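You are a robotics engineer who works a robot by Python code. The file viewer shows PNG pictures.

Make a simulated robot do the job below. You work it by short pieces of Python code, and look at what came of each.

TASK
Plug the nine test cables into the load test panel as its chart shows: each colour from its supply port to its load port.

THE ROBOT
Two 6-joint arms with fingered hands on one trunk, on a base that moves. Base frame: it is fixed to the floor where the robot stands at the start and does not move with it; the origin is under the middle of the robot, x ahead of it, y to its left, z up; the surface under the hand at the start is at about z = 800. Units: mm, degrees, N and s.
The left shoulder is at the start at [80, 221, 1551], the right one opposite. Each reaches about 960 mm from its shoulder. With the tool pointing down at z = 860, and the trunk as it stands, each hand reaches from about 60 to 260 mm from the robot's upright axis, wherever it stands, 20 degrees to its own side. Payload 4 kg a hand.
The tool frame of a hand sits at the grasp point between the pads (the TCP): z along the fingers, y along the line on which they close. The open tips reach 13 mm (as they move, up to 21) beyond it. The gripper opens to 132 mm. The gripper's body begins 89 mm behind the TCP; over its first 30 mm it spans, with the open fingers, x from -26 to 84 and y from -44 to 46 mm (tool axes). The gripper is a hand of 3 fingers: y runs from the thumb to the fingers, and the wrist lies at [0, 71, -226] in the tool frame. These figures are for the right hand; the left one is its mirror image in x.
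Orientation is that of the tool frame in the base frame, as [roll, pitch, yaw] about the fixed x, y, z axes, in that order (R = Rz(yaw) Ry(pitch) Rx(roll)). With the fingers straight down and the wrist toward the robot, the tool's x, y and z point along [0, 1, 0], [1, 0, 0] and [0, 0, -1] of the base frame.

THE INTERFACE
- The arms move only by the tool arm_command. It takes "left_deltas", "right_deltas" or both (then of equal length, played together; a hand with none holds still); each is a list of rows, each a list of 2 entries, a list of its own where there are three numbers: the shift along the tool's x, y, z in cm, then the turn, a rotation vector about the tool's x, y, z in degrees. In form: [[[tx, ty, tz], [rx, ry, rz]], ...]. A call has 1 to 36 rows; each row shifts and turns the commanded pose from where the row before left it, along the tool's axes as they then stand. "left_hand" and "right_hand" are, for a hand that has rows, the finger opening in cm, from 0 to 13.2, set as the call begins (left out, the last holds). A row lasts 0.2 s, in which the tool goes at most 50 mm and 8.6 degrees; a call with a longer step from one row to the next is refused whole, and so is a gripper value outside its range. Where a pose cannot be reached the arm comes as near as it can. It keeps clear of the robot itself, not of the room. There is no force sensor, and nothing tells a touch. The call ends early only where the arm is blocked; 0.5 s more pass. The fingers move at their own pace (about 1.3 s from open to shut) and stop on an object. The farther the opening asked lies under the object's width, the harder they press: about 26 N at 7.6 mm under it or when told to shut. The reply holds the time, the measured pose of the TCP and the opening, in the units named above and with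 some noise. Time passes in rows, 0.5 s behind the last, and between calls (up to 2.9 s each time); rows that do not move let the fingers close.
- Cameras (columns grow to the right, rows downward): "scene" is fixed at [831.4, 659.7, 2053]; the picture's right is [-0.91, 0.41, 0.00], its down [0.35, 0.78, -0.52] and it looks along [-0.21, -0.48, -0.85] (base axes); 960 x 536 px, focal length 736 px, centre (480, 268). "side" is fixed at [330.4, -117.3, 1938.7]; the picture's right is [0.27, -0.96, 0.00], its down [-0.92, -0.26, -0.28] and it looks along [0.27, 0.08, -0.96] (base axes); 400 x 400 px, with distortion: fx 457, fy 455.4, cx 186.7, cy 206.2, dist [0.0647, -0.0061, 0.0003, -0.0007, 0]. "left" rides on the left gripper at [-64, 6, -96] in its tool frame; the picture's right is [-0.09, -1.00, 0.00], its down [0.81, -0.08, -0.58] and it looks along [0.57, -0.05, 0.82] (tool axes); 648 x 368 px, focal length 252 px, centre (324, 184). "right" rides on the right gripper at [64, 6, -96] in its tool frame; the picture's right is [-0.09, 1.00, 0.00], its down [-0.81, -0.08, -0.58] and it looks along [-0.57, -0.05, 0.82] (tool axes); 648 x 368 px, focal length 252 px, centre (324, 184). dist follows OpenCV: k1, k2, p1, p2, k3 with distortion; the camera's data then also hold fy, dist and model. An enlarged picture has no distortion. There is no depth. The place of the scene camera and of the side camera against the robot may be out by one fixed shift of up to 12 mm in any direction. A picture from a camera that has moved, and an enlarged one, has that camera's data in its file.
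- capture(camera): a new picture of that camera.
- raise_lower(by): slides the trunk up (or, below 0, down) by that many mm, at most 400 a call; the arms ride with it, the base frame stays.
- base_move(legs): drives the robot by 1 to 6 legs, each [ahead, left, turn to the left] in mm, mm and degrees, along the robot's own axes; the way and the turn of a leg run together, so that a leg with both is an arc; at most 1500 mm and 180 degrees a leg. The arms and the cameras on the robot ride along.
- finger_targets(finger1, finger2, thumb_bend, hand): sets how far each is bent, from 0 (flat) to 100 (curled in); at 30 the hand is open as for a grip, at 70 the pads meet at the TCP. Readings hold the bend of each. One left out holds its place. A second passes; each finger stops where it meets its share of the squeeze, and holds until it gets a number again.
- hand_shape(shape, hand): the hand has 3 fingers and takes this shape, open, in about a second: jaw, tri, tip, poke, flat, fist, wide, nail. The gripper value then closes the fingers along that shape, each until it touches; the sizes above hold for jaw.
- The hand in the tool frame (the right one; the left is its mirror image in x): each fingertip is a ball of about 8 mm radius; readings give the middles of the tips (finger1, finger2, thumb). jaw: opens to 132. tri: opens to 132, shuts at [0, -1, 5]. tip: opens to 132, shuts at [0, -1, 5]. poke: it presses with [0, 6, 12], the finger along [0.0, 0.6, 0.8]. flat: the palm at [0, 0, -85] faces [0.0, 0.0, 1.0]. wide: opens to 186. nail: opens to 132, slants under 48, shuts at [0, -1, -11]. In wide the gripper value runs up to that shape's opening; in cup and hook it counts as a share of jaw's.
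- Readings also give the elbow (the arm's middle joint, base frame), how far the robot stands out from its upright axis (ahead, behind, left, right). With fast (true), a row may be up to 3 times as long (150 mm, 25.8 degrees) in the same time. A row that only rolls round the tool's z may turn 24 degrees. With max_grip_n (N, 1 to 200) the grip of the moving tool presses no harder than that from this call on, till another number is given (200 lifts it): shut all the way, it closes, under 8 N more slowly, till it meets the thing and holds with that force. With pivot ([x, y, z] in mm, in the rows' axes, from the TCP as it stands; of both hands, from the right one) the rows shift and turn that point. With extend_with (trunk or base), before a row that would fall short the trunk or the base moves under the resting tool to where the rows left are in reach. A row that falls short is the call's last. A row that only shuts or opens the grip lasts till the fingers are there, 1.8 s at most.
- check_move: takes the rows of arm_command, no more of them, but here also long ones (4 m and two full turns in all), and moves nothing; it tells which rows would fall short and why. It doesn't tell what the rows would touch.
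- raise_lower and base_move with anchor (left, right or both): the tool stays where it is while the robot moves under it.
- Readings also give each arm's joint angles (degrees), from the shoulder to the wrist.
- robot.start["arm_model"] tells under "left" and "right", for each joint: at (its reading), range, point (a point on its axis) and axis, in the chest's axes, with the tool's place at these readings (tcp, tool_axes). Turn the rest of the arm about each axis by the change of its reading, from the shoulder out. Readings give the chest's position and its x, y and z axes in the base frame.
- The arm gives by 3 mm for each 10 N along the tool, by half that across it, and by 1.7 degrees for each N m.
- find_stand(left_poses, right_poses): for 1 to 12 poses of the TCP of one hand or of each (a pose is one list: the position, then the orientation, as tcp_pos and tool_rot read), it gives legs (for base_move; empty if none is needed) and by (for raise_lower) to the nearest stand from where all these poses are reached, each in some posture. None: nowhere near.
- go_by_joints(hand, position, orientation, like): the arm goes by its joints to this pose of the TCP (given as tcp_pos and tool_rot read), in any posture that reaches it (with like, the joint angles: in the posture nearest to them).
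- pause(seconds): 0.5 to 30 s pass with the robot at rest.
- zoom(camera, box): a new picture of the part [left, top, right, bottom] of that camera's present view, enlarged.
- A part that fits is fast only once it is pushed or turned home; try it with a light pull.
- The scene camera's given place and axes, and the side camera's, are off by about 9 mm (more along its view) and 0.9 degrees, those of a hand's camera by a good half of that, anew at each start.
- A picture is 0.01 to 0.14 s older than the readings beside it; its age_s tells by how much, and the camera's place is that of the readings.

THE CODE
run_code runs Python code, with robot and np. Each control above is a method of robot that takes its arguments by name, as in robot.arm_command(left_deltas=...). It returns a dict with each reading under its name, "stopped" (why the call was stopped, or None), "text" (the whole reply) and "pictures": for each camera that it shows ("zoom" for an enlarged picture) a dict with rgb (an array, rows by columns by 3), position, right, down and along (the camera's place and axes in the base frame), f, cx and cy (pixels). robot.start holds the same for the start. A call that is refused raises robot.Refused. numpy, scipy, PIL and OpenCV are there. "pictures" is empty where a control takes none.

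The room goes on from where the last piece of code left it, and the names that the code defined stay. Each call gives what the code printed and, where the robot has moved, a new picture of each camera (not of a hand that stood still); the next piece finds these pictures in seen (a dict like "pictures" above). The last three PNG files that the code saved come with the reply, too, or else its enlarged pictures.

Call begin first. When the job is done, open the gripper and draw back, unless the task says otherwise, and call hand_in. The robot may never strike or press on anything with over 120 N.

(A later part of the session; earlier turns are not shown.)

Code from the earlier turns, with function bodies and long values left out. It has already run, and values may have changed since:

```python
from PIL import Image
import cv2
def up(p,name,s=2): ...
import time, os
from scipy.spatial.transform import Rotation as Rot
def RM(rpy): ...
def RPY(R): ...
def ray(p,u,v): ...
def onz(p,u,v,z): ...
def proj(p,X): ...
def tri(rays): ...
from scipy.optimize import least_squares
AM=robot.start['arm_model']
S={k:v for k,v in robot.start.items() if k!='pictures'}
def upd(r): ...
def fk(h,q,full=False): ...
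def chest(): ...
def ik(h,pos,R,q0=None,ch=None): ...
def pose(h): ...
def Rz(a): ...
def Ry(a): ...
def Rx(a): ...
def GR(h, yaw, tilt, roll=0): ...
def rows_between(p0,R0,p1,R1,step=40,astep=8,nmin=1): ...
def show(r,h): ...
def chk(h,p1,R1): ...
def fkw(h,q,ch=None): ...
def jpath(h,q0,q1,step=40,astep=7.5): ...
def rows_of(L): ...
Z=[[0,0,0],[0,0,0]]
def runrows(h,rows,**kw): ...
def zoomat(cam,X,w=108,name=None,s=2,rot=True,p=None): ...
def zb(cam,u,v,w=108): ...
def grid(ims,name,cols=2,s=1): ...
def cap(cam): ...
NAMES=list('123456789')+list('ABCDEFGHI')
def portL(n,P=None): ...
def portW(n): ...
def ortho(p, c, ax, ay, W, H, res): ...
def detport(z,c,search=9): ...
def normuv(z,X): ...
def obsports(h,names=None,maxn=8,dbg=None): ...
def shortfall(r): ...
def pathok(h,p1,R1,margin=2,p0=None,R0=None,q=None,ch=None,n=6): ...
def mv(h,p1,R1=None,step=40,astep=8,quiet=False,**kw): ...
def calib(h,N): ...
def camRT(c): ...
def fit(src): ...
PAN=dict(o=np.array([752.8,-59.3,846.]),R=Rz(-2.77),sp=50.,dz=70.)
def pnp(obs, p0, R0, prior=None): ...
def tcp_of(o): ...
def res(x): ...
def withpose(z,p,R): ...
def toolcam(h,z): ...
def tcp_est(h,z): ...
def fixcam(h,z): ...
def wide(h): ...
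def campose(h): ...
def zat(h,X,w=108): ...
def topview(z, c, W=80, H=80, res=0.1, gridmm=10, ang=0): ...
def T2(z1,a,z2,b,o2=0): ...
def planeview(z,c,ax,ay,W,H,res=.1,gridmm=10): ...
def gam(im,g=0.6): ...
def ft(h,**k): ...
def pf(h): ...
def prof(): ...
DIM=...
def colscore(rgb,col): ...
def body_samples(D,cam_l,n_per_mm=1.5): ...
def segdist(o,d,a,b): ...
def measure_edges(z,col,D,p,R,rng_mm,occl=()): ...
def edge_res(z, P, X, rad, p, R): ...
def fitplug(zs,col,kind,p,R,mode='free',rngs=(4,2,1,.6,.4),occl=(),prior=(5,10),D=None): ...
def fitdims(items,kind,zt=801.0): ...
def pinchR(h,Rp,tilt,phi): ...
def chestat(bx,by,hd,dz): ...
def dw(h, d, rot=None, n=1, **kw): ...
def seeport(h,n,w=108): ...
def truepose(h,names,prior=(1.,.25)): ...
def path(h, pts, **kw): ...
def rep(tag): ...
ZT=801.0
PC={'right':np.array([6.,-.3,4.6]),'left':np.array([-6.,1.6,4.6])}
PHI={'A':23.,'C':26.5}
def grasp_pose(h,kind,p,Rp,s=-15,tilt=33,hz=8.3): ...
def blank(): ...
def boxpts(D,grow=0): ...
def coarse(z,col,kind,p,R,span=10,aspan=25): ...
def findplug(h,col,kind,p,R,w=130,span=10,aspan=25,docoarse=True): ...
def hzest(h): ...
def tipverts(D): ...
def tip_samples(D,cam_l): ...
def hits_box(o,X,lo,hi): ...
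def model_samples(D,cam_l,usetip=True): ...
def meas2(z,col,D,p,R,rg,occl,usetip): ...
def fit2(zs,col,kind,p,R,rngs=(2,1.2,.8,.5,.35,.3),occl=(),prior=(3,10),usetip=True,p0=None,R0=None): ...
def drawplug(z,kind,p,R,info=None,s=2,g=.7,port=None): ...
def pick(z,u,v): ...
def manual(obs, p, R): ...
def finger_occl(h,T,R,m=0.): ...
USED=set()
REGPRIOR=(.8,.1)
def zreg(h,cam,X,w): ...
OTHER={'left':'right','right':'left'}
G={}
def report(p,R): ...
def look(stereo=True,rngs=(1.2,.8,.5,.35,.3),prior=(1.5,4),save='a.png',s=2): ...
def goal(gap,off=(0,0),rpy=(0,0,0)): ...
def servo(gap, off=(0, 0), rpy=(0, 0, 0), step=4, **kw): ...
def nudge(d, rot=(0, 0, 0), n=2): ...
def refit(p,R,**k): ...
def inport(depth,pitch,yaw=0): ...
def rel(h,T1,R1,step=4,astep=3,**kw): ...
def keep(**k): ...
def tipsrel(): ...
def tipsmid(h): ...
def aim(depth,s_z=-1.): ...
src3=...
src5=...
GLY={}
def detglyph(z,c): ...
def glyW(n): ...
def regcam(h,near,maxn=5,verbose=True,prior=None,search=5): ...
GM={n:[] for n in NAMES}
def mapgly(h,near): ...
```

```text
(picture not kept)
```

```python
for n in NAMES:
    a=np.array([g for g in GM[n] if g[5]>21 and g[3]>.9*max(k[3] for k in GM[n])]);m=np.median(a,0)
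    GLY[n]=(np.array([.5,m[1],m[2]-.15]),m[3],m[4],m[5])
src6=r'''
IDX=[0,1,3,4,5,6]
_K={}
for _h in('left','right'):
    m=AM[_h];ax=[np.array(a)/max(1e-9,np.linalg.norm(a)) for a in m['axis']]
    U,_,Vt=np.linalg.svd(np.array(m['tool_axes']).T)
    _K[_h]=(ax,[np.array([[0,-a[2],a[1]],[a[2],0,-a[0]],[-a[1],a[0],0]]) for a in ax],np.array(m['point']),np.array(m['at']),np.array(m['tcp']),U@Vt,np.array(m['range']))
def fkf(h,q,ch):
    ax,Ks,pt,at,tcp,TA,rg=_K[h];R=ch[1].copy();t=ch[0].copy();P=[];A=[]
    for i in IDX:
        P.append(R@pt[i]+t);A.append(R@ax[i]);th=np.radians(q[i]-at[i]);K=Ks[i]
        Ri=np.eye(3)+np.sin(th)*K+(1-np.cos(th))*K@K;t=R@(pt[i]-Ri@pt[i])+t;R=R@Ri
    return R@tcp+t,R@TA,np.array(P),np.array(A)
def ikf(h,pos,Rg,q0,ch,it=40):
    q=np.array(q0,float);rg=_K[h][6]
    for k in range(it):
        T,R,P,A=fkf(h,q,ch);e=np.r_[pos-T,200*cv2.Rodrigues(Rg@R.T)[0].ravel()];n=np.linalg.norm(e)
        if n<.05:break
        J=np.vstack([np.cross(A,T-P).T,200*A.T]);d=np.degrees(J.T@np.linalg.solve(J@J.T+np.eye(6)*(20+n),e))
        d*=min(1,25/np.abs(d).max());q[IDX]=np.clip(q[IDX]+d,rg[IDX,0],rg[IDX,1])
    return q,n
def jmargin(h,q):
    rg=_K[h][6][IDX];x=q[IDX];return min((x-rg[:,0]).min(),(rg[:,1]-x).min(),(q[3]-25),abs(q[5])-20)
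SEEDS=[[0,20,0,80,r,-75,w] for r,w in((-40,-60),(0,-150),(40,120),(0,20),(60,160),(-70,-20))]
def iks(h,pos,R,ch,minm=3):
    out=[]
    for s in SEEDS:
        q,e=ikf(h,np.array(pos,float),R,s,ch)
        if e<.5 and jmargin(h,q)>minm and not any(np.abs(q-o).max()<3 for o in out): out.append(q)
    return out
HS=np.array([[12,22,5,9],[12,35,-11,11],[12,48,-43,12],[12,38,-70,11],[12,30,-94,14],[-12,24,-43,12],[-12,0,-35,10],[-12,-22,-44,9],[-12,30,-70,11],[-12,30,-94,14],[0,-22,4,9.5],[0,-35,-12,10],[0,-53,-45,13],[0,-42,-68,12],[0,-30,-88,15],[0,-18,-118,28],[0,20,-118,28],[0,15,-155,42],[0,45,-192,45],[68,6,-105,20],[45,6,-125,18]],float)
def spheres(h,q,ch):
    T,R,P,A=fkf(h,q,ch);L=HS[:,:3]*([1,1,1] if h=='right' else [-1,1,1])
    arm=[(P[4],68)]+[(P[2]+(P[4]-P[2])*t,56) for t in(.25,.5,.75)]+[(P[2],72)]+[(P[1]+(P[2]-P[1])*t,62) for t in(.4,.7)]
    return np.r_[L@R.T+T,[a for a,_ in arm]],np.r_[HS[:,3],[r for _,r in arm]],T,R
def boxd(X,lo,hi): return np.linalg.norm(np.maximum(np.maximum(np.array(lo)-X,X-np.array(hi)),0),axis=1)
def clear(h,q,ch,other=None):
    X,r,T,R=spheres(h,q,ch);Xp=(X-PAN['o'])@PAN['R']
    tab=(boxd(X,[285,-550,700],[990,485,ZT])-r).min()
    pan=(np.minimum(boxd(Xp,[0,-256,-45],[140,286,126]),boxd(Xp,[45,-225,126],[160,255,520]))-r).min()
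    oth=999 if other is None else (np.linalg.norm(X[:,None]-other[0][None],axis=2)-r[:,None]-other[1][None]).min()
    Xc=(X[:22]-ch[0])@ch[1];body=(boxd(Xc,[-250,-170,-1500],[130,170,150])-r[:22]).min()
    return tab,pan,min(oth,body),T,R
def curq(h): return np.array(S[h+'_joint angles'],float)
def others(h,ch=None):
    o=OTHER[h];X,r,_,_=spheres(o,curq(o),ch or chest());r=r.copy();r[:15]+=max(0,S[o+'_grip_width']-40)/2+6;return X,r
def cart_q(h,q,T1,R1,ch,step=25,astep=6):
    T0,R0,_,_=fkf(h,q,ch);rv=Rot.from_matrix(R0.T@R1).as_rotvec();n=int(max(1,np.ceil(np.linalg.norm(T1-T0)/step),np.ceil(np.degrees(np.linalg.norm(rv))/astep)));Q=[q]
    for i in range(1,n+1):
        q,e=ikf(h,T0+(T1-T0)*i/n,R0@Rot.from_rotvec(rv*i/n).as_matrix(),q,ch)
        if e>.5 or np.abs(q-Q[-1]).max()>25: return None
        Q.append(q)
    return Q
def lin_q(a,b):
    n=int(max(1,np.ceil(np.abs(b-a).max()/4)));return [a+(b-a)*i/n for i in range(n+1)]
def plan(h,T1,R1,mt=45,mp=45,cons=None,qgoal=None,tries=400,ch=None,q0=None,oth=None):
    ch=ch or chest();q0=curq(h) if q0 is None else q0;oth=oth or others(h,ch);T1=np.array(T1,float)
    goals=[qgoal] if qgoal is not None else sorted(iks(h,T1,R1,ch,1.5),key=lambda q:np.abs(q-q0).max())
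    if not goals: print('no IK');return None
    c0=clear(h,q0,ch,oth);c1=clear(h,goals[0],ch,oth);j0=min(1.5,jmargin(h,q0))-.01
    if min(c1[:3])<0: print('goal in collision',c1[:3])
    def ok(q):
        c=clear(h,q,ch,oth);near=[cc for cc in(c0,c1) if np.linalg.norm(c[3]-cc[3])<90]
        return c[0]>min([mt]+[cc[0]-3 for cc in near]) and c[1]>min([mp]+[cc[1]-3 for cc in near]) and c[2]>min([30]+[cc[2]-3 for cc in near]) and jmargin(h,q)>j0 and (cons is None or near or cons(c[3],c[4]))
    good=lambda Q:Q is not None and all(ok(q) for q in Q[::-1])
    Q=cart_q(h,q0,T1,R1,ch)
    if good(Q) and (qgoal is None or np.abs(Q[-1]-qgoal).max()<3): return Q
    rs=np.random.default_rng(0);best=None
    def cost(Q):
        L=[fkf(h,q,ch)[0] for q in Q[::3]+[Q[-1]]];return np.linalg.norm(np.diff(L,axis=0),axis=1).sum()+np.abs(np.diff(Q,axis=0)).max(1).sum()
    for g in goals:
        Q=lin_q(q0,g)
        if good(Q): return Q
    found=0
    for k in range(tries):
        g=goals[k%len(goals)];nv=1+k%2;vias=[]
        for j in range(nv):
            v=q0+(g-q0)*(j+1)/(nv+1)+rs.normal(size=7)*np.array([10,12,0,15,20,15,15])*(.5+k/tries)
            vias.append(v)
        if not all(ok(v) for v in vias): continue
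        pts=[q0]+vias+[g];Q=[q0]
        for a,b in zip(pts,pts[1:]): Q+=lin_q(a,b)[1:]
        c=cost(Q)
        if (best is None or c<best[0]) and good(Q):
            best=(c,Q);found+=1
            if found>=5:break
    if best is None: print('no path');return None
    return best[1]
def runq(h,Q,step=35,astep=7.5):
    ch=chest();F=[]
    for a,b in zip(Q,Q[1:]): F+=[a+(b-a)*t for t in(0,.25,.5,.75)]
    F=[fkf(h,q,ch)[:2] for q in F+[Q[-1]]];L=[F[0]]
    for i in range(1,len(F)):
        if i==len(F)-1 or np.linalg.norm(F[i+1][0]-L[-1][0])>step or np.degrees(Rot.from_matrix(L[-1][1].T@F[i+1][1]).magnitude())>astep: L.append(F[i])
    rows=rows_of(L)
    for i in range(0,len(rows),36):
        r=upd(robot.arm_command(**{h+'_deltas':rows[i:i+36]}))
        if r['stopped'] or shortfall(r): print('!!',r['stopped'],shortfall(r));return False
    return True
def goto(h,T1,R1,step=35,astep=7.5,**k):
    Q=plan(h,T1,R1,**k)
    if Q is None: raise RuntimeError('no plan')
    if not runq(h,Q,step,astep): raise RuntimeError('move fell short')
    T,R=pose(h)
    if np.linalg.norm(T-T1)>2.5 or np.degrees(Rot.from_matrix(R.T@R1).magnitude())>.7: mv(h,T1,R1,quiet=True)
def stand():
    x,y,hd=S['robot x, y, heading'];return np.array([x,y,hd,S['chest position'][2]-1551.5])
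def drive(x,y,hd,dz):
    s=stand()
    if dz-s[3]>8: upd(robot.raise_lower(by=float(dz-s[3]),anchor='both'))
    if max(abs(x-s[0]),abs(y-s[1]))>8 or abs(hd-s[2])>1:
        d=Rz(-s[2])@[x-s[0],y-s[1],0];legs=[]
        if np.linalg.norm(d)>8: legs.append([float(d[0]),float(d[1]),0])
        if abs(hd-s[2])>1: legs.append([0,0,float(hd-s[2])])
        r=upd(robot.base_move(legs=legs))
        if r['stopped']: print('!!',r['text'])
    if dz-s[3]<-8: upd(robot.raise_lower(by=float(dz-s[3]),anchor='both'))
    print(' stand',stand())
'''
open('plan.py','w').write(src6);exec(src6)
print(onz(seen['side'],120,338,330),onz(seen['side'],190,358,330),onz(seen['scene'],672,415,330),onz(seen['scene'],690,465,801),onz(seen['scene'],660,490,700))
w=seen['scene']
for nm,a,b in[('R3A',(467,194),(478,190)),('R3C',(470,208),(483,204)),('B3A',(330,166),(344,161)),('B3C',(336,179),(350,175)),('W3A',(450,119),(459,110)),('B2A',(507,267),(522,275)),('R1A',(455,363),(467,377)),('R2A',(600,369),(617,373)),('W1A',(552,395),(551,413)),('B1A',(418,493),(400,497))]:
    A,B=onz(w,*a,805),onz(w,*b,805);print(nm,(A+B)/2,round(np.degrees(np.arctan2(*(B-A)[[1,0]]))))
print(onz(w,461,370,805),'true R1A',[659,146])
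```

```text
[274.45  99.59 330.  ] [ 276.65 -144.01  330.  ] [146.91 276.28 330.  ] [353.33 470.32 801.  ] [389.39 471.87 700.  ]
R3A [ 459.68 -213.1   805.  ] -180
R3C [ 466.76 -176.19  805.  ] 177
B3A [ 697.41 -403.77  805.  ] -178
B3C [ 697.35 -363.08  805.  ] 177
W3A [ 408.47 -431.31  805.  ] -150
B2A [462.4  -0.4 805. ] 124
R1A [642.69 150.88 805.  ] 105
R2A [397.09 262.6  805.  ] 141
W1A [521.01 276.78 805.  ] 60
B1A [811.05 322.8  805.  ] -12
[642.67 150.97 805.  ] true R1A [659, 146]
at 219 s; pictures: none, as the robot has not moved
```

```python
def bestm(h,T,R,st):
    ch=chestat(*st);s=iks(h,T,R,ch,0)
    s=[q for q in s if min(clear(h,q,ch)[1:3])>3]
    return max([jmargin(h,q) for q in s],default=-1)
def inspose(h,port,kind):
    R=pinchR(h,PAN['R'],32,PHI[kind]);return portW(port)+PAN['R']@[-20,0,0]-R@PC[h],R
def plugpose(h,kind,x,y,yaw,up=0):
    T,R=grasp_pose(h,kind,np.array([x,y,805.])+Rz(yaw)@[12,0,0],Rz(yaw));return T+[0,0,up],R
def stands(tasks,top=5,hds=(0,),dzs=(-120,-200,-280),xs=(-80,0,60),ys=(-200,-100,0,100,200,300)):
    out=[];s0=stand()
    for hd in hds:
        for dz in dzs:
            for x in xs:
                for y in ys:
                    m=99
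                    for h,T,R in tasks:
                        m=min(m,bestm(h,T,R,(x,y,hd,dz)))
                        if m<3:break
                    if m>=3: out.append((min(m,15)-(abs(x-s0[0])+abs(y-s0[1])+abs(dz-s0[3]))/60-abs(hd-s0[2])/10,(x,y,hd,dz),round(m)))
    return [o[1:] for o in sorted(out,reverse=True)[:top]]
t0=time.time()
for nm,x,y,yaw in[('R3A',476,-218,180),('B3A',713,-409,182),('W3A',424,-436,210),('B2A',478,-5,124),('R1A',659,146,103),('R2A',413,257,141),('W1A',537,272,60),('B1A',827,318,-12)]:
    for h in('right','left'):
        print(nm,h,round(bestm(h,*plugpose(h,'A',x,y,yaw),(0,0,0,-200))),stands([(h,*plugpose(h,'A',x,y,yaw)),(h,*plugpose(h,'A',x,y,yaw,60))],3))
print(time.time()-t0)
```

```text
R3A right 2 [((0, -200, 0, -120), 20), ((-80, -200, 0, -200), 15), ((60, -200, 0, -120), 18)]
R3A left 9 [((0, -100, 0, -200), 14), ((60, -100, 0, -120), 16), ((-80, -100, 0, -280), 16)]
B3A right -1 []
B3A left -1 []
W3A right -1 []
W3A left -1 [((60, 0, 0, -280), 16), ((60, -100, 0, -280), 18), ((60, -100, 0, -200), 13)]
B2A right 4 [((0, -100, 0, -200), 16), ((60, -100, 0, -200), 21), ((0, -100, 0, -280), 20)]
B2A left -1 []
R1A right 24 [((0, 0, 0, -200), 24), ((60, 0, 0, -200), 36), ((0, 0, 0, -280), 37)]
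R1A left -1 []
R2A right 16 [((0, 0, 0, -200), 16), ((60, 0, 0, -200), 22), ((0, 0, 0, -280), 20)]
R2A left -1 [((0, 300, 0, -120), 7), ((60, 300, 0, -120), 6)]
W1A right 37 [((0, 0, 0, -200), 32), ((60, 0, 0, -200), 26), ((0, 0, 0, -280), 22)]
W1A left -1 [((-80, -200, 0, -120), 9), ((0, -200, 0, -120), 5), ((60, -200, 0, -120), 4)]
B1A right -1 []
B1A left -1 [((60, 0, 0, -200), 31), ((0, 0, 0, -280), 22), ((60, 0, 0, -280), 28)]
89.76873183250427
at 219 s; pictures: none, as the robot has not moved
```

```python
def park(h):
    s=stand();sg=1 if h=='left' else -1
    T=np.array([s[0],s[1],0])+Rz(s[2])@[540,sg*380,990];goto(h,T,GR(h,s[2]-sg*10,35))
def pinchshape(h,b=62):
    if S[h+'_shape']!='fingers' or S[h+'_bend'][1]<95:
        ft(h,finger1=50,thumb_bend=50,finger2=100);ft(h,finger2=100)
    ft(h,finger1=b,thumb_bend=b)
SCO=np.array([16.,-5,0])
def smap(name='a.png',c=(640,-40),W=1000,H=640,res=.8,cam='scene'):
    # top view; up=+x, right=-y
    off=SCO if cam=='scene' else SIO
    w=cap(cam);cs=np.array([[c[0]+a*H/2,c[1]+b*W/2,805] for a in(-1,1) for b in(-1,1)])-off;uv=proj(w,cs)
    Hh,Ww=w['rgb'].shape[:2];out=None
    for cc in([c[0],c[1]+W/4],[c[0],c[1]-W/4]):
        cs=np.array([[cc[0]+a*H/2,cc[1]+b*W/4,805] for a in(-1,1) for b in(-1,1)])-off;uv=proj(w,cs)
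        box=[max(0,uv[:,0].min()),max(0,uv[:,1].min()),min(Ww,uv[:,0].max()),min(Hh,uv[:,1].max())]
        z=robot.zoom(camera=cam,box=[float(b) for b in box])['pictures']['zoom']
        im,_=ortho(z,np.array([cc[0],cc[1],805])-off,[0,-1,0],[-1,0,0],W/2,H,res);out=im if out is None else np.hstack([out,im])
    out=np.ascontiguousarray(out)
    for y in range(-600,601,100):
        u=int((c[1]+W/2-y)/res)
        if 0<=u<out.shape[1]: out[::5,u]=(255,255,0);cv2.putText(out,str(y),(u+2,out.shape[0]-5),0,.45,(255,255,0),1)
    for x in range(300,1001,100):
        v=int((c[0]+H/2-x)/res)
        if 0<=v<out.shape[0]: out[v,::5]=(255,255,0);cv2.putText(out,str(x),(2,v-3),0,.45,(255,255,0),1)
    Image.fromarray(out).save(name)
SIO=np.zeros(3)
park('left');park('right');pinchshape('right');pf('right')
drive(0,-200,0,-130)
smap()
```

```text
[62.0, 100.0, 63.0] [[12.6, 21.8, 5.7], [-11.7, -22.6, -43.4], [-0.2, -21.9, 4.8]] 30.3 fingers
 stand [  -0.5 -197.8   -0.1 -131.2]
at 234 s; pictures: scene, right, left, side, a.png
```

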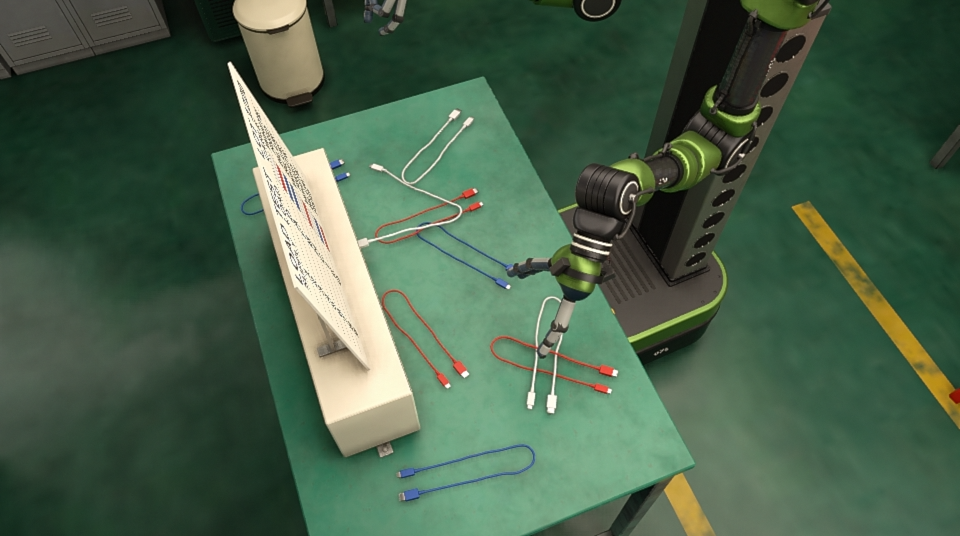

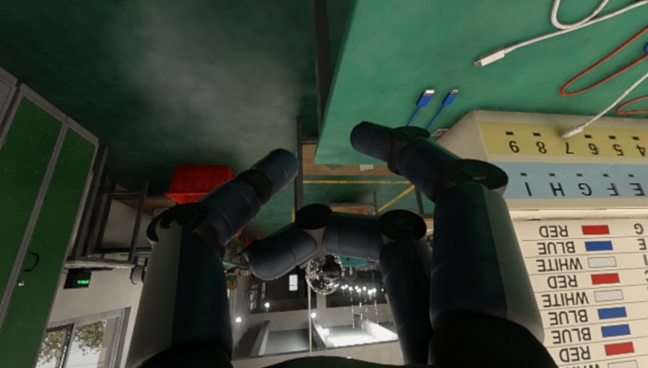

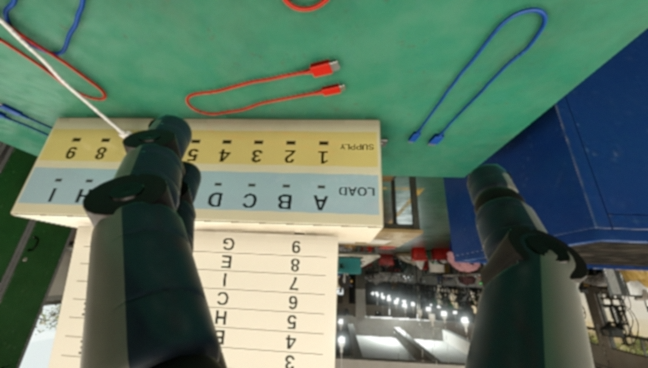

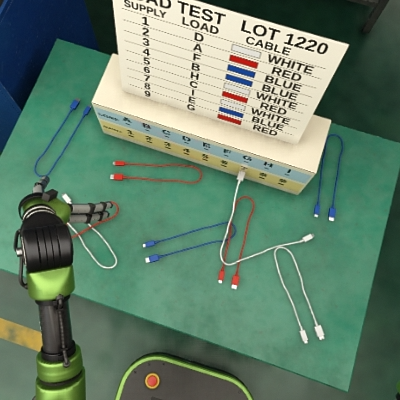

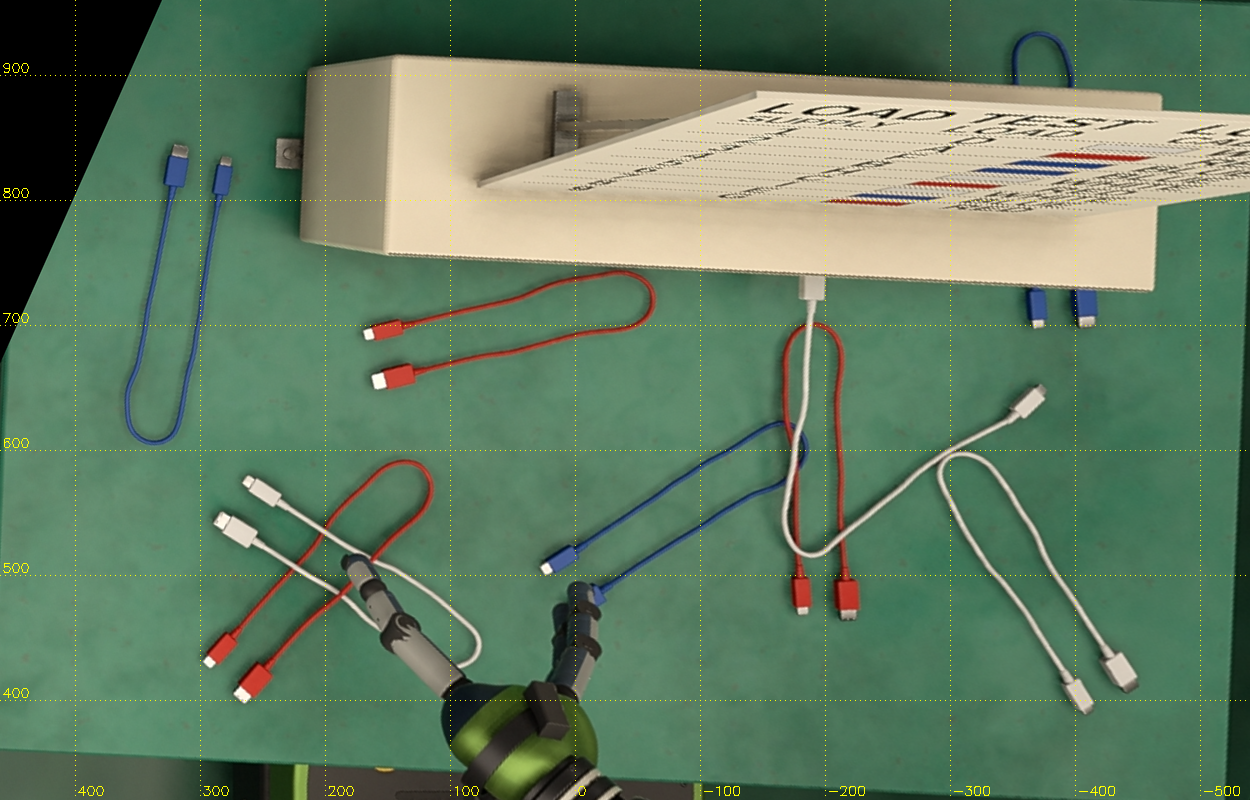

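```python
src7=r'''
PCN={'right':np.array([6.,-.3,-11.3]),'left':np.array([-6.,1.6,-11.3])}
def findplug(h,col,kind,p,R,w=130,span=10,aspan=25,docoarse=True,prior=(.35,4)):
    p=np.array([p[0],p[1],ZT+DIM[kind]['H']/2 if docoarse else p[2]]);z=zat(h,p+R@[-10,0,0],w);sc=0;oc=finger_occl(h,*z['T'],m=1)
    if docoarse:
        sc,p,R=coarse(z,col,kind,p,R,span,aspan)
        p,R,inf=fitplug([z],col,kind,p,R,'table',rngs=(1.5,1),occl=oc)
    else:
        p,R,inf=fit2([z],col,kind,p,R,rngs=(2.5,1.6),occl=oc,prior=(3,1.))
    # slide along the view ray so that the lowest corner lies on the table
    for k in range(2):
        low=(boxpts(DIM[kind],.3)@R.T+p)[:,2].min();d=p+R@[-12,0,0]-z['position'];p=p+d*(ZT-low)/d[2]
        p,R,inf=fit2([z],col,kind,p,R,rngs=(1,.6,.4) if k==0 else (.4,.3),occl=oc,prior=prior)
    low=(boxpts(DIM[kind],.3)@R.T+p)[:,2].min()
    print(' plug',p,RPY(R),'score %.2f'%sc,inf['n'],inf['inl'],inf['rms'],'low %.1f'%(low-ZT))
    G.update(h=h,col=col,kind=kind,p=p,R=R,T=z['T'][0],RT=z['T'][1],z=z,inf=inf)
    return p,R,z,inf
def gpose(h,kind,p,Rp,pc,s=-16,tilt=30,hz=9.,phi=None):
    yaw=np.degrees(np.arctan2(Rp[1,0],Rp[0,0]));R=pinchR(h,Rz(yaw),tilt,PHI[kind] if phi is None else phi);c=p+Rp@[s,0,0];c[2]=ZT+hz
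    return c-R@pc[h],R
def guess(x,y,yaw): return np.array([x,y,805.])+Rz(yaw)@[12,0,0],Rz(yaw)
def grip(h,w,**k): return upd(robot.arm_command(**{h+'_deltas':[Z],h+'_hand':w/10},**k))
'''
open('pick.py','w').write(src7);exec(src7)
h='right'
upd(robot.hand_shape(shape='nail',hand=h));grip(h,30);pf(h)
p,Rp=guess(483,-218,180)
T,R=gpose(h,'A',p,Rp,PCN,hz=55);goto(h,T,R);print(S['right_joint angles'])
p,Rp,z,inf=findplug(h,'red','A',p,Rp)
Image.fromarray(drawplug(z,'A',p,Rp,inf,s=1)).save('a.png')
```

```text
[66.0, 66.0, 48.0] [[11.7, 21.5, -10.9], [-12.3, 22.0, -11.0], [-0.5, -23.3, -12.1]] 28.6 nail
[-16.0, 19.3, 0.0, 73.7, 38.0, -92.2, 140.8]
 plug [ 472.91 -212.44  804.96] [  -0.28    0.46 -177.03] score 0.92 136 134 0.046 low -0.0
at 247 s; pictures: scene, right, side, a.png
```

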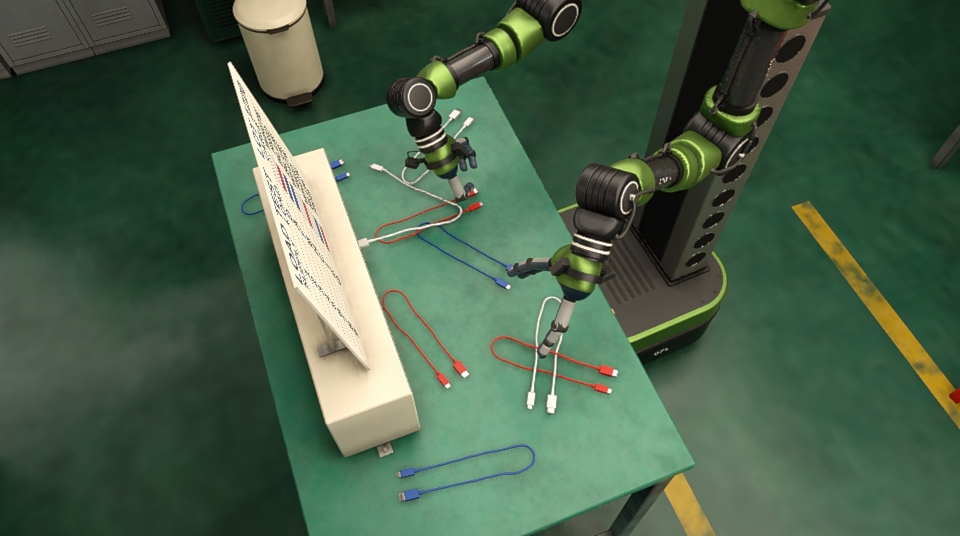

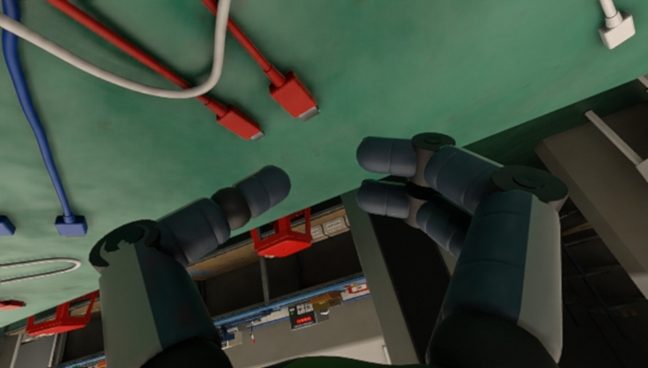

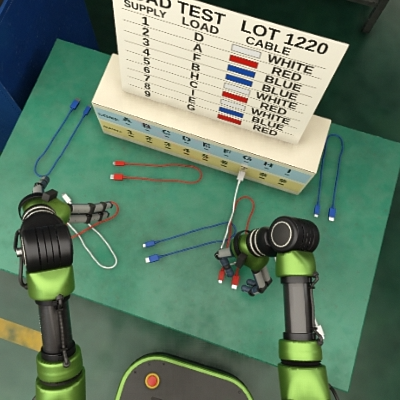

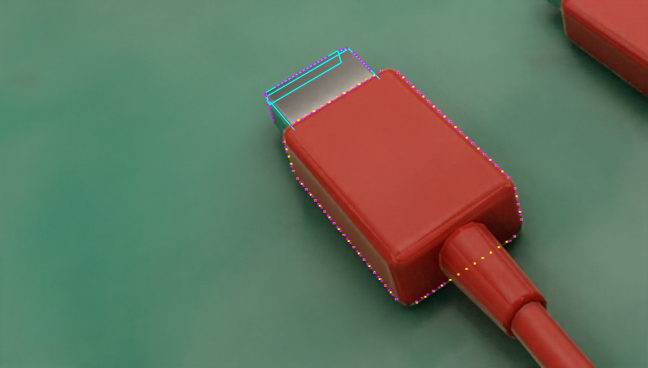

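```python
grip(h,20);pf(h)
T,R=gpose(h,'A',G['p'],G['R'],PCN,hz=18);rel(h,T,R,step=12)
p,Rp,z,inf=findplug(h,'red','A',G['p'],G['R'],docoarse=False)
T,R=gpose(h,'A',G['p'],G['R'],PCN,hz=9.);rel(h,T,R,step=3);pf(h);print(hzest(h)+pose(h)[1]@(PCN[h]-PC[h]))
ims=[gam(zb(h,325,170,160)['rgb'])[::-1,::-1]]
grip(h,0,max_grip_n=5);pf(h);ims.append(gam(zb(h,325,170,160)['rgb'])[::-1,::-1])
dw(h,[0,0,8],n=2);pf(h);ims.append(gam(zb(h,325,170,160)['rgb'])[::-1,::-1])
dw(h,[0,0,16],n=2);upd(robot.pause(seconds=2));pf(h);ims.append(gam(zb(h,325,170,160)['rgb'])[::-1,::-1])
grid(ims,'a.png')
```

```text
[71.0, 71.0, 50.0] [[12.1, 16.2, -12.0], [-12.6, 15.9, -12.3], [0.2, -15.9, -14.0]] 18.9 nail
 plug [ 473.21 -212.87  804.68] [   0.04    0.4  -177.06] score 0.00 112 107 0.03 low -0.3
[70.0, 70.0, 48.0] [[11.8, 17.8, -11.3], [-12.6, 17.2, -11.6], [0.0, -19.2, -12.7]] 20.2 nail
[ 488.39 -211.91  810.67]
[72.0, 75.0, 54.0] [[12.1, 13.4, -10.1], [-12.0, 7.2, -12.0], [-0.1, -13.0, -13.3]] 7.6 nail
[72.0, 75.0, 54.0] [[12.1, 13.4, -10.1], [-12.0, 7.2, -12.0], [-0.2, -13.4, -12.6]] 7.0 nail
[72.0, 75.0, 54.0] [[12.1, 13.4, -10.1], [-12.0, 7.2, -12.0], [-0.2, -13.4, -12.6]] 6.9 nail
at 255 s; pictures: scene, right, side, a.png
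```

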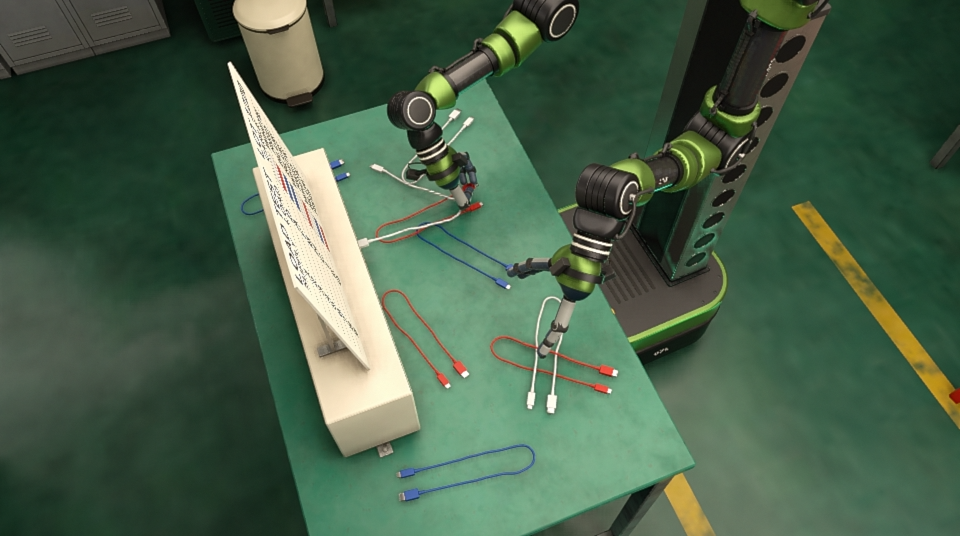

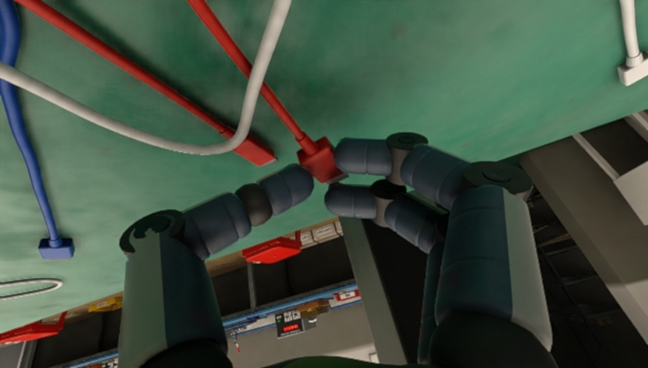

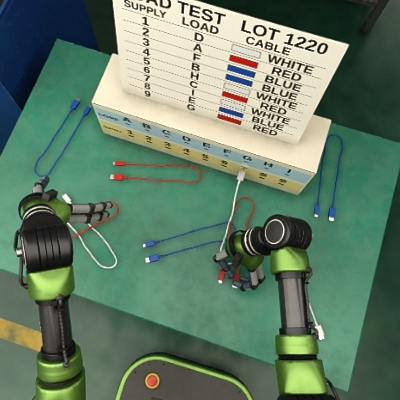

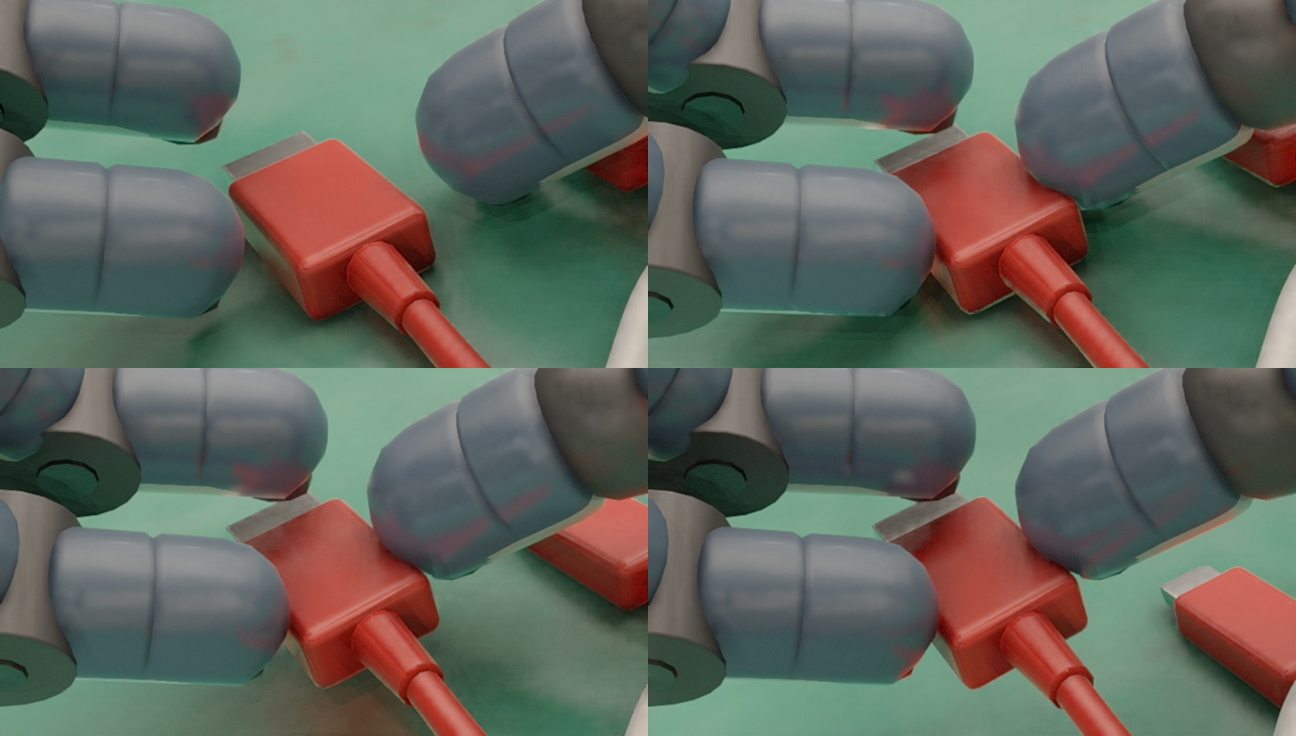

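```python
def inhand(rngs=(2,1.2,.8,.5,.35,.3),prior=(1.,5),ims=None,w=120):
    h=G['h'];T,RT=pose(h);z=zat(h,T+RT@(G['pt']+G['Rt']@[-8,0,0]),w);T,RT=z['T']
    p,R,inf=fit2([z],G['col'],G['kind'],T+RT@G['pt'],RT@G['Rt'],rngs=rngs,occl=finger_occl(h,T,RT),prior=prior)
    pt,Rt=RT.T@(p-T),RT.T@R
    print(' fit',inf['n'],inf['inl'],inf['rms'],'shift in hand',G['Rt'].T@(pt-G['pt']),Rot.from_matrix(G['Rt'].T@Rt).as_rotvec(degrees=True))
    G.update(pt=pt,Rt=Rt,p=p,R=R,T=T,RT=RT);tipsrel()
    if ims is not None: ims.append(drawplug(z,G['kind'],p,R,inf,s=1))
def pinchtips(h):
    o=np.array([0,1.9 if h=='left' else 0,0]);t=S[h+'_fingertips'];return np.array(t[0])+o,np.array(t[2])+o
def tipsrel():
    print(' tips in plug frame',*[G['Rt'].T@(t-G['pt']) for t in pinchtips(G['h'])],S[G['h']+'_bend'])
def finger_occl(h,T,R,m=0.):
    f,th=pinchtips(h);nail=th[2]<-5;f2=np.array(S[h+'_fingertips'][1])+[0,1.9 if h=='left' else 0,0]
    df,dt=([0,28,-10],[0,-22,-22]) if nail else ([0,20,-24],[0,-19,-26])
    out=[(T+R@f,T+R@(f+df),8.3+m),(T+R@th,T+R@(th+dt),8.8+m)]
    if f2[2]>-16: out.append((T+R@f2,T+R@(f2+df),8.3+m))
    return out
G['pt'],G['Rt']=G['RT'].T@(G['p']-G['T']-[0,0,1.]),G['RT'].T@G['R']
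ims=[];inhand(ims=ims)
for f in(9,14,20):
    grip(h,0,max_grip_n=f);upd(robot.pause(seconds=1));print(f);pf(h);inhand(ims=ims)
grid(ims,'a.png')
```

```text
fit 74 66 0.037 shift in hand [ 1.23 -0.86  0.66] [-3.2  -4.65 -0.2 ]
 tips in plug frame [-16.5   15.49   6.61] [-16.79 -14.09   7.6 ] [72.0, 75.0, 54.0]
9
[72.0, 75.0, 55.0] [[12.1, 13.4, -10.1], [-11.4, 6.5, -12.3], [-0.1, -12.2, -10.5]] 4.9 nail
 fit 55 51 0.038 shift in hand [ 0.38 -0.36  0.04] [-0.52 -2.82 -0.6 ]
 tips in plug frame [-16.71  15.61   7.53] [-15.48 -12.7    6.55] [72.0, 75.0, 55.0]
14
[72.0, 76.0, 56.0] [[12.1, 13.4, -10.1], [-11.7, 4.0, -12.7], [0.8, -11.3, -12.6]] 4.1 nail
 fit 56 49 0.04 shift in hand [0.43 0.02 0.31] [-3.8  -1.31 -0.71]
 tips in plug frame [-17.15  14.85   8.63] [-16.85 -12.41   7.65] [72.0, 76.0, 56.0]
20
[72.0, 77.0, 56.0] [[12.1, 13.4, -10.1], [-11.7, 2.1, -13.3], [0.4, -10.9, -12.5]] 3.8 nail
 fit 61 53 0.038 shift in hand [ 0.28 -0.21  0.23] [-3.37 -0.67 -0.73]
 tips in plug frame [-17.51  14.31   9.46] [-16.37 -12.63   7.02] [72.0, 77.0, 56.0]
at 260 s; pictures: scene, side, a.png
```

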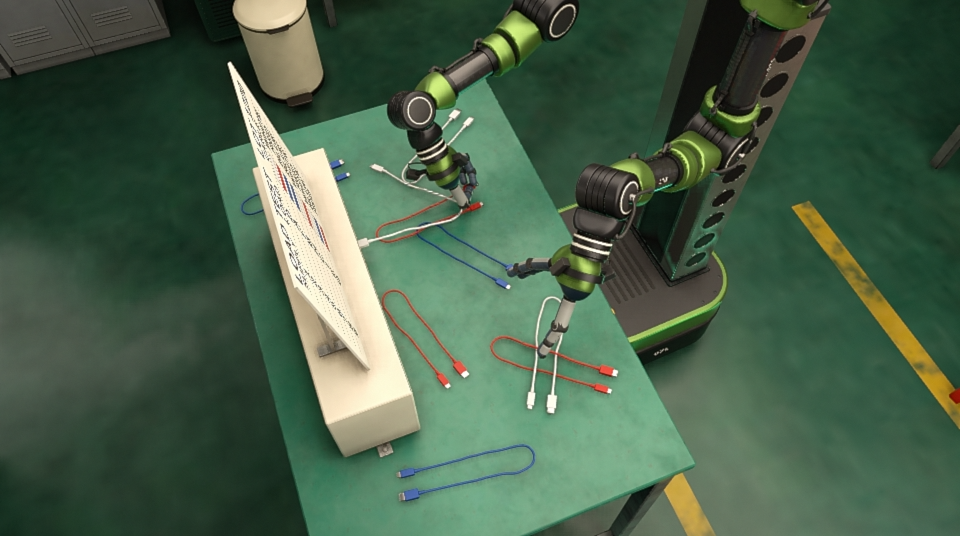

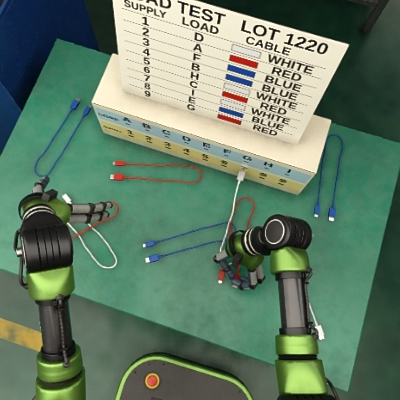

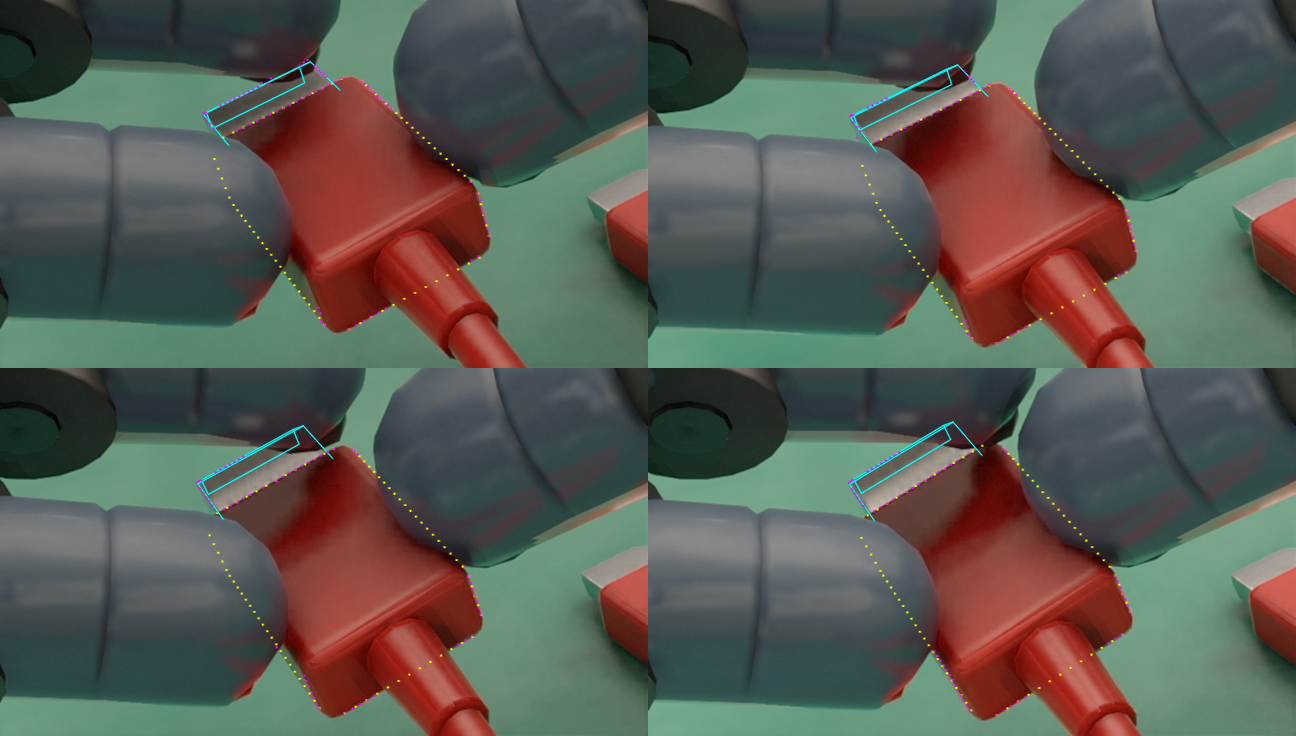

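```python
ft(h,finger2=100);pf(h);ims=[];inhand(ims=ims)
upd(robot.pause(seconds=3));pf(h);inhand(ims=ims)
grid(ims,'a.png')
G['port']='9'
Tg,Rg=goal(45);Tg+=[0,0,25];print(RPY(Rg),iks(h,Tg,Rg,chest()),iks(h,*goal(-9),chest()))
def carry_cons(T,R):
    X=T+R@G['pt'];return 400<X[0]<700 and 850<X[2]<1000 and abs(X[1]-Tg[1])<150
Q=plan(h,Tg,Rg,cons=carry_cons,q0=cart_q(h,curq(h),pose(h)[0]+[0,0,40],pose(h)[1],chest())[-1])
if Q:
    for q in Q[::5]:
        c=clear(h,q,chest(),others(h));print(q,c[3]+c[4]@G['pt'],RPY(c[4]@G['Rt']),np.array(c[:3]))
```

```text
[72.0, 84.0, 56.0] [[11.5, 11.9, -10.2], [-11.8, -7.3, -20.9], [-0.4, -11.6, -10.9]] 12.5 fingers
 fit 74 65 0.029 shift in hand [-0.29 -0.33 -0.26] [ 5.75 -1.41  0.64]
 tips in plug frame [-16.87  14.14   8.55] [-15.03 -12.13   7.42] [72.0, 84.0, 56.0]
[77.0, 100.0, 59.0] [[12.6, 3.7, -14.8], [-12.2, -22.0, -43.6], [-0.1, -8.2, -12.9]] 1.6 fingers
 fit 0 0 9 shift in hand [-0. -0.  0.] [-0. -0. -0.]
 tips in plug frame [-22.26   6.7   10.82] [-14.75  -9.09   9.94] [77.0, 100.0, 59.0]
[167.21  15.72 152.41] [array([-20.62,  36.31,   0.  ,  52.8 , -29.37, -99.69, -40.3 ])] []
no path
at 264 s; pictures: scene, side, a.png
```

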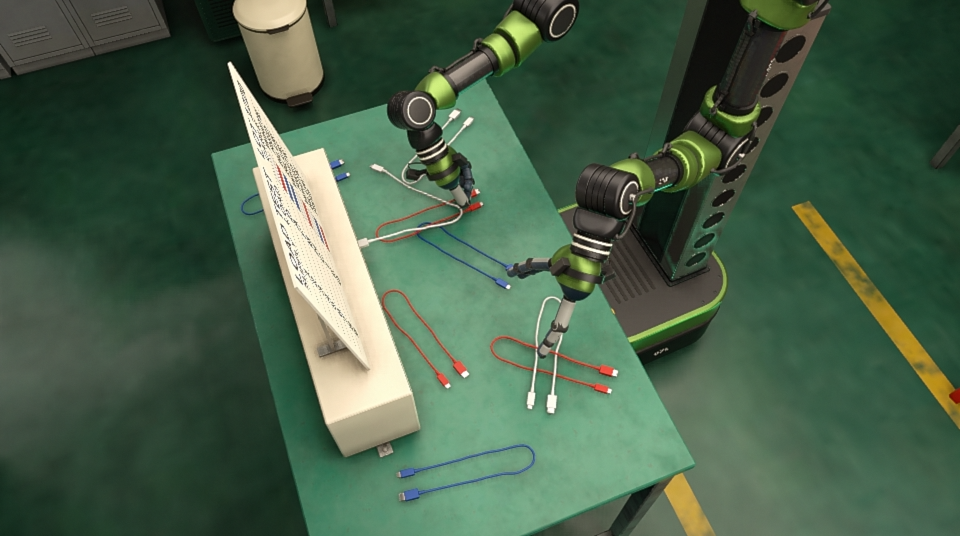

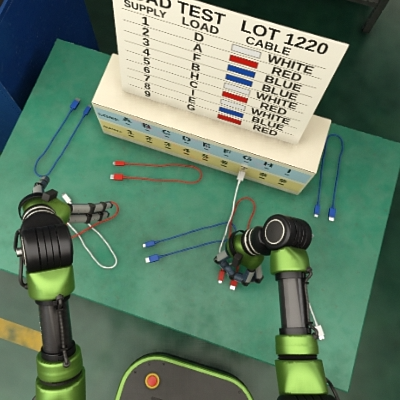

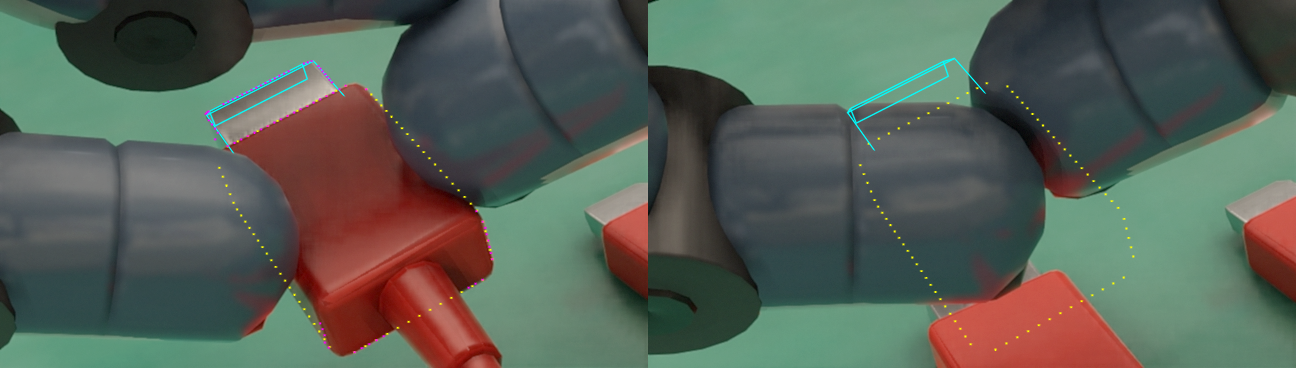

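```python
def setforce(h,f): upd(robot.arm_command(**{h+'_deltas':[Z]},max_grip_n=f))
pinchshape(h,63);pf(h);setforce(h,6)
p,Rp=guess(485,-212,183)
T,R=gpose(h,'A',p,Rp,PC,hz=45,tilt=30);goto(h,T,R)
p,Rp,z,inf=findplug(h,'red','A',p,Rp)
ims=[drawplug(z,'A',p,Rp,inf,s=1)]
def snap(h,w=160): return gam(zb(h,325,150,w)['rgb'])[::-1,::-1]
T,R=gpose(h,'A',G['p'],G['R'],PC,hz=19);rel(h,T,R,step=12)
p,Rp,z,inf=findplug(h,'red','A',G['p'],G['R'],docoarse=False)
ft(h,finger1=64,thumb_bend=64);pf(h)
T,R=gpose(h,'A',G['p'],G['R'],PC,hz=9.);rel(h,T,R,step=3);pf(h);print(hzest(h))
ims.append(snap(h))
ft(h,finger1=70,thumb_bend=70);pf(h);upd(robot.pause(seconds=1));pf(h)
G['pt'],G['Rt']=G['RT'].T@(G['p']-G['T']-[0,0,1.5]),G['RT'].T@G['R'];inhand(ims=ims)
dw(h,[0,0,8],n=2);dw(h,[0,0,10],n=2);upd(robot.pause(seconds=2));pf(h);inhand(ims=ims)
grid(ims,'a.png')
```

```text
[70.0, 100.0, 63.0] [[12.3, 11.7, -1.0], [-12.2, -22.0, -43.6], [-0.8, -21.2, 4.1]] 21.1 fingers
 plug [ 469.95 -209.35  804.86] [  0.03   0.28 178.83] score 0.88 107 99 0.04 low -0.1
 plug [ 470.73 -209.74  804.64] [ -0.2    0.36 178.69] score 0.00 129 126 0.035 low -0.3
[64.0, 100.0, 64.0] [[12.4, 18.1, 5.3], [-12.2, -22.0, -43.6], [-0.6, -19.5, 3.9]] 23.5 fingers
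[64.0, 100.0, 64.0] [[12.4, 18.1, 5.3], [-12.2, -22.0, -43.6], [-0.6, -19.5, 3.9]] 23.3 fingers
[ 486.93 -209.62  812.68]
[68.0, 100.0, 66.0] [[11.1, 12.4, 5.5], [-12.2, -22.0, -43.6], [-0.3, -16.1, 5.1]] 15.0 fingers
[69.0, 100.0, 66.0] [[12.7, 9.1, 6.5], [-12.2, -22.0, -43.6], [0.0, -16.6, 5.7]] 13.5 fingers
 fit 32 31 0.013 shift in hand [-0.23 -0.49 -0.32] [-0.87 -0.94 -0.81]
 tips in plug frame [-17.1   11.44   4.67] [-15.65 -17.18   5.63] [69.0, 100.0, 66.0]
[70.0, 100.0, 67.0] [[11.6, 8.0, 4.4], [-12.2, -22.0, -43.6], [0.4, -16.2, 5.2]] 11.6 fingers
 fit 0 0 9 shift in hand [0.82 0.08 0.52] [-2.62  5.73 -0.96]
 tips in plug frame [-19.13   9.3    4.79] [-17.05 -17.24   2.97] [70.0, 100.0, 67.0]
at 277 s; pictures: scene, right, side, a.png
```

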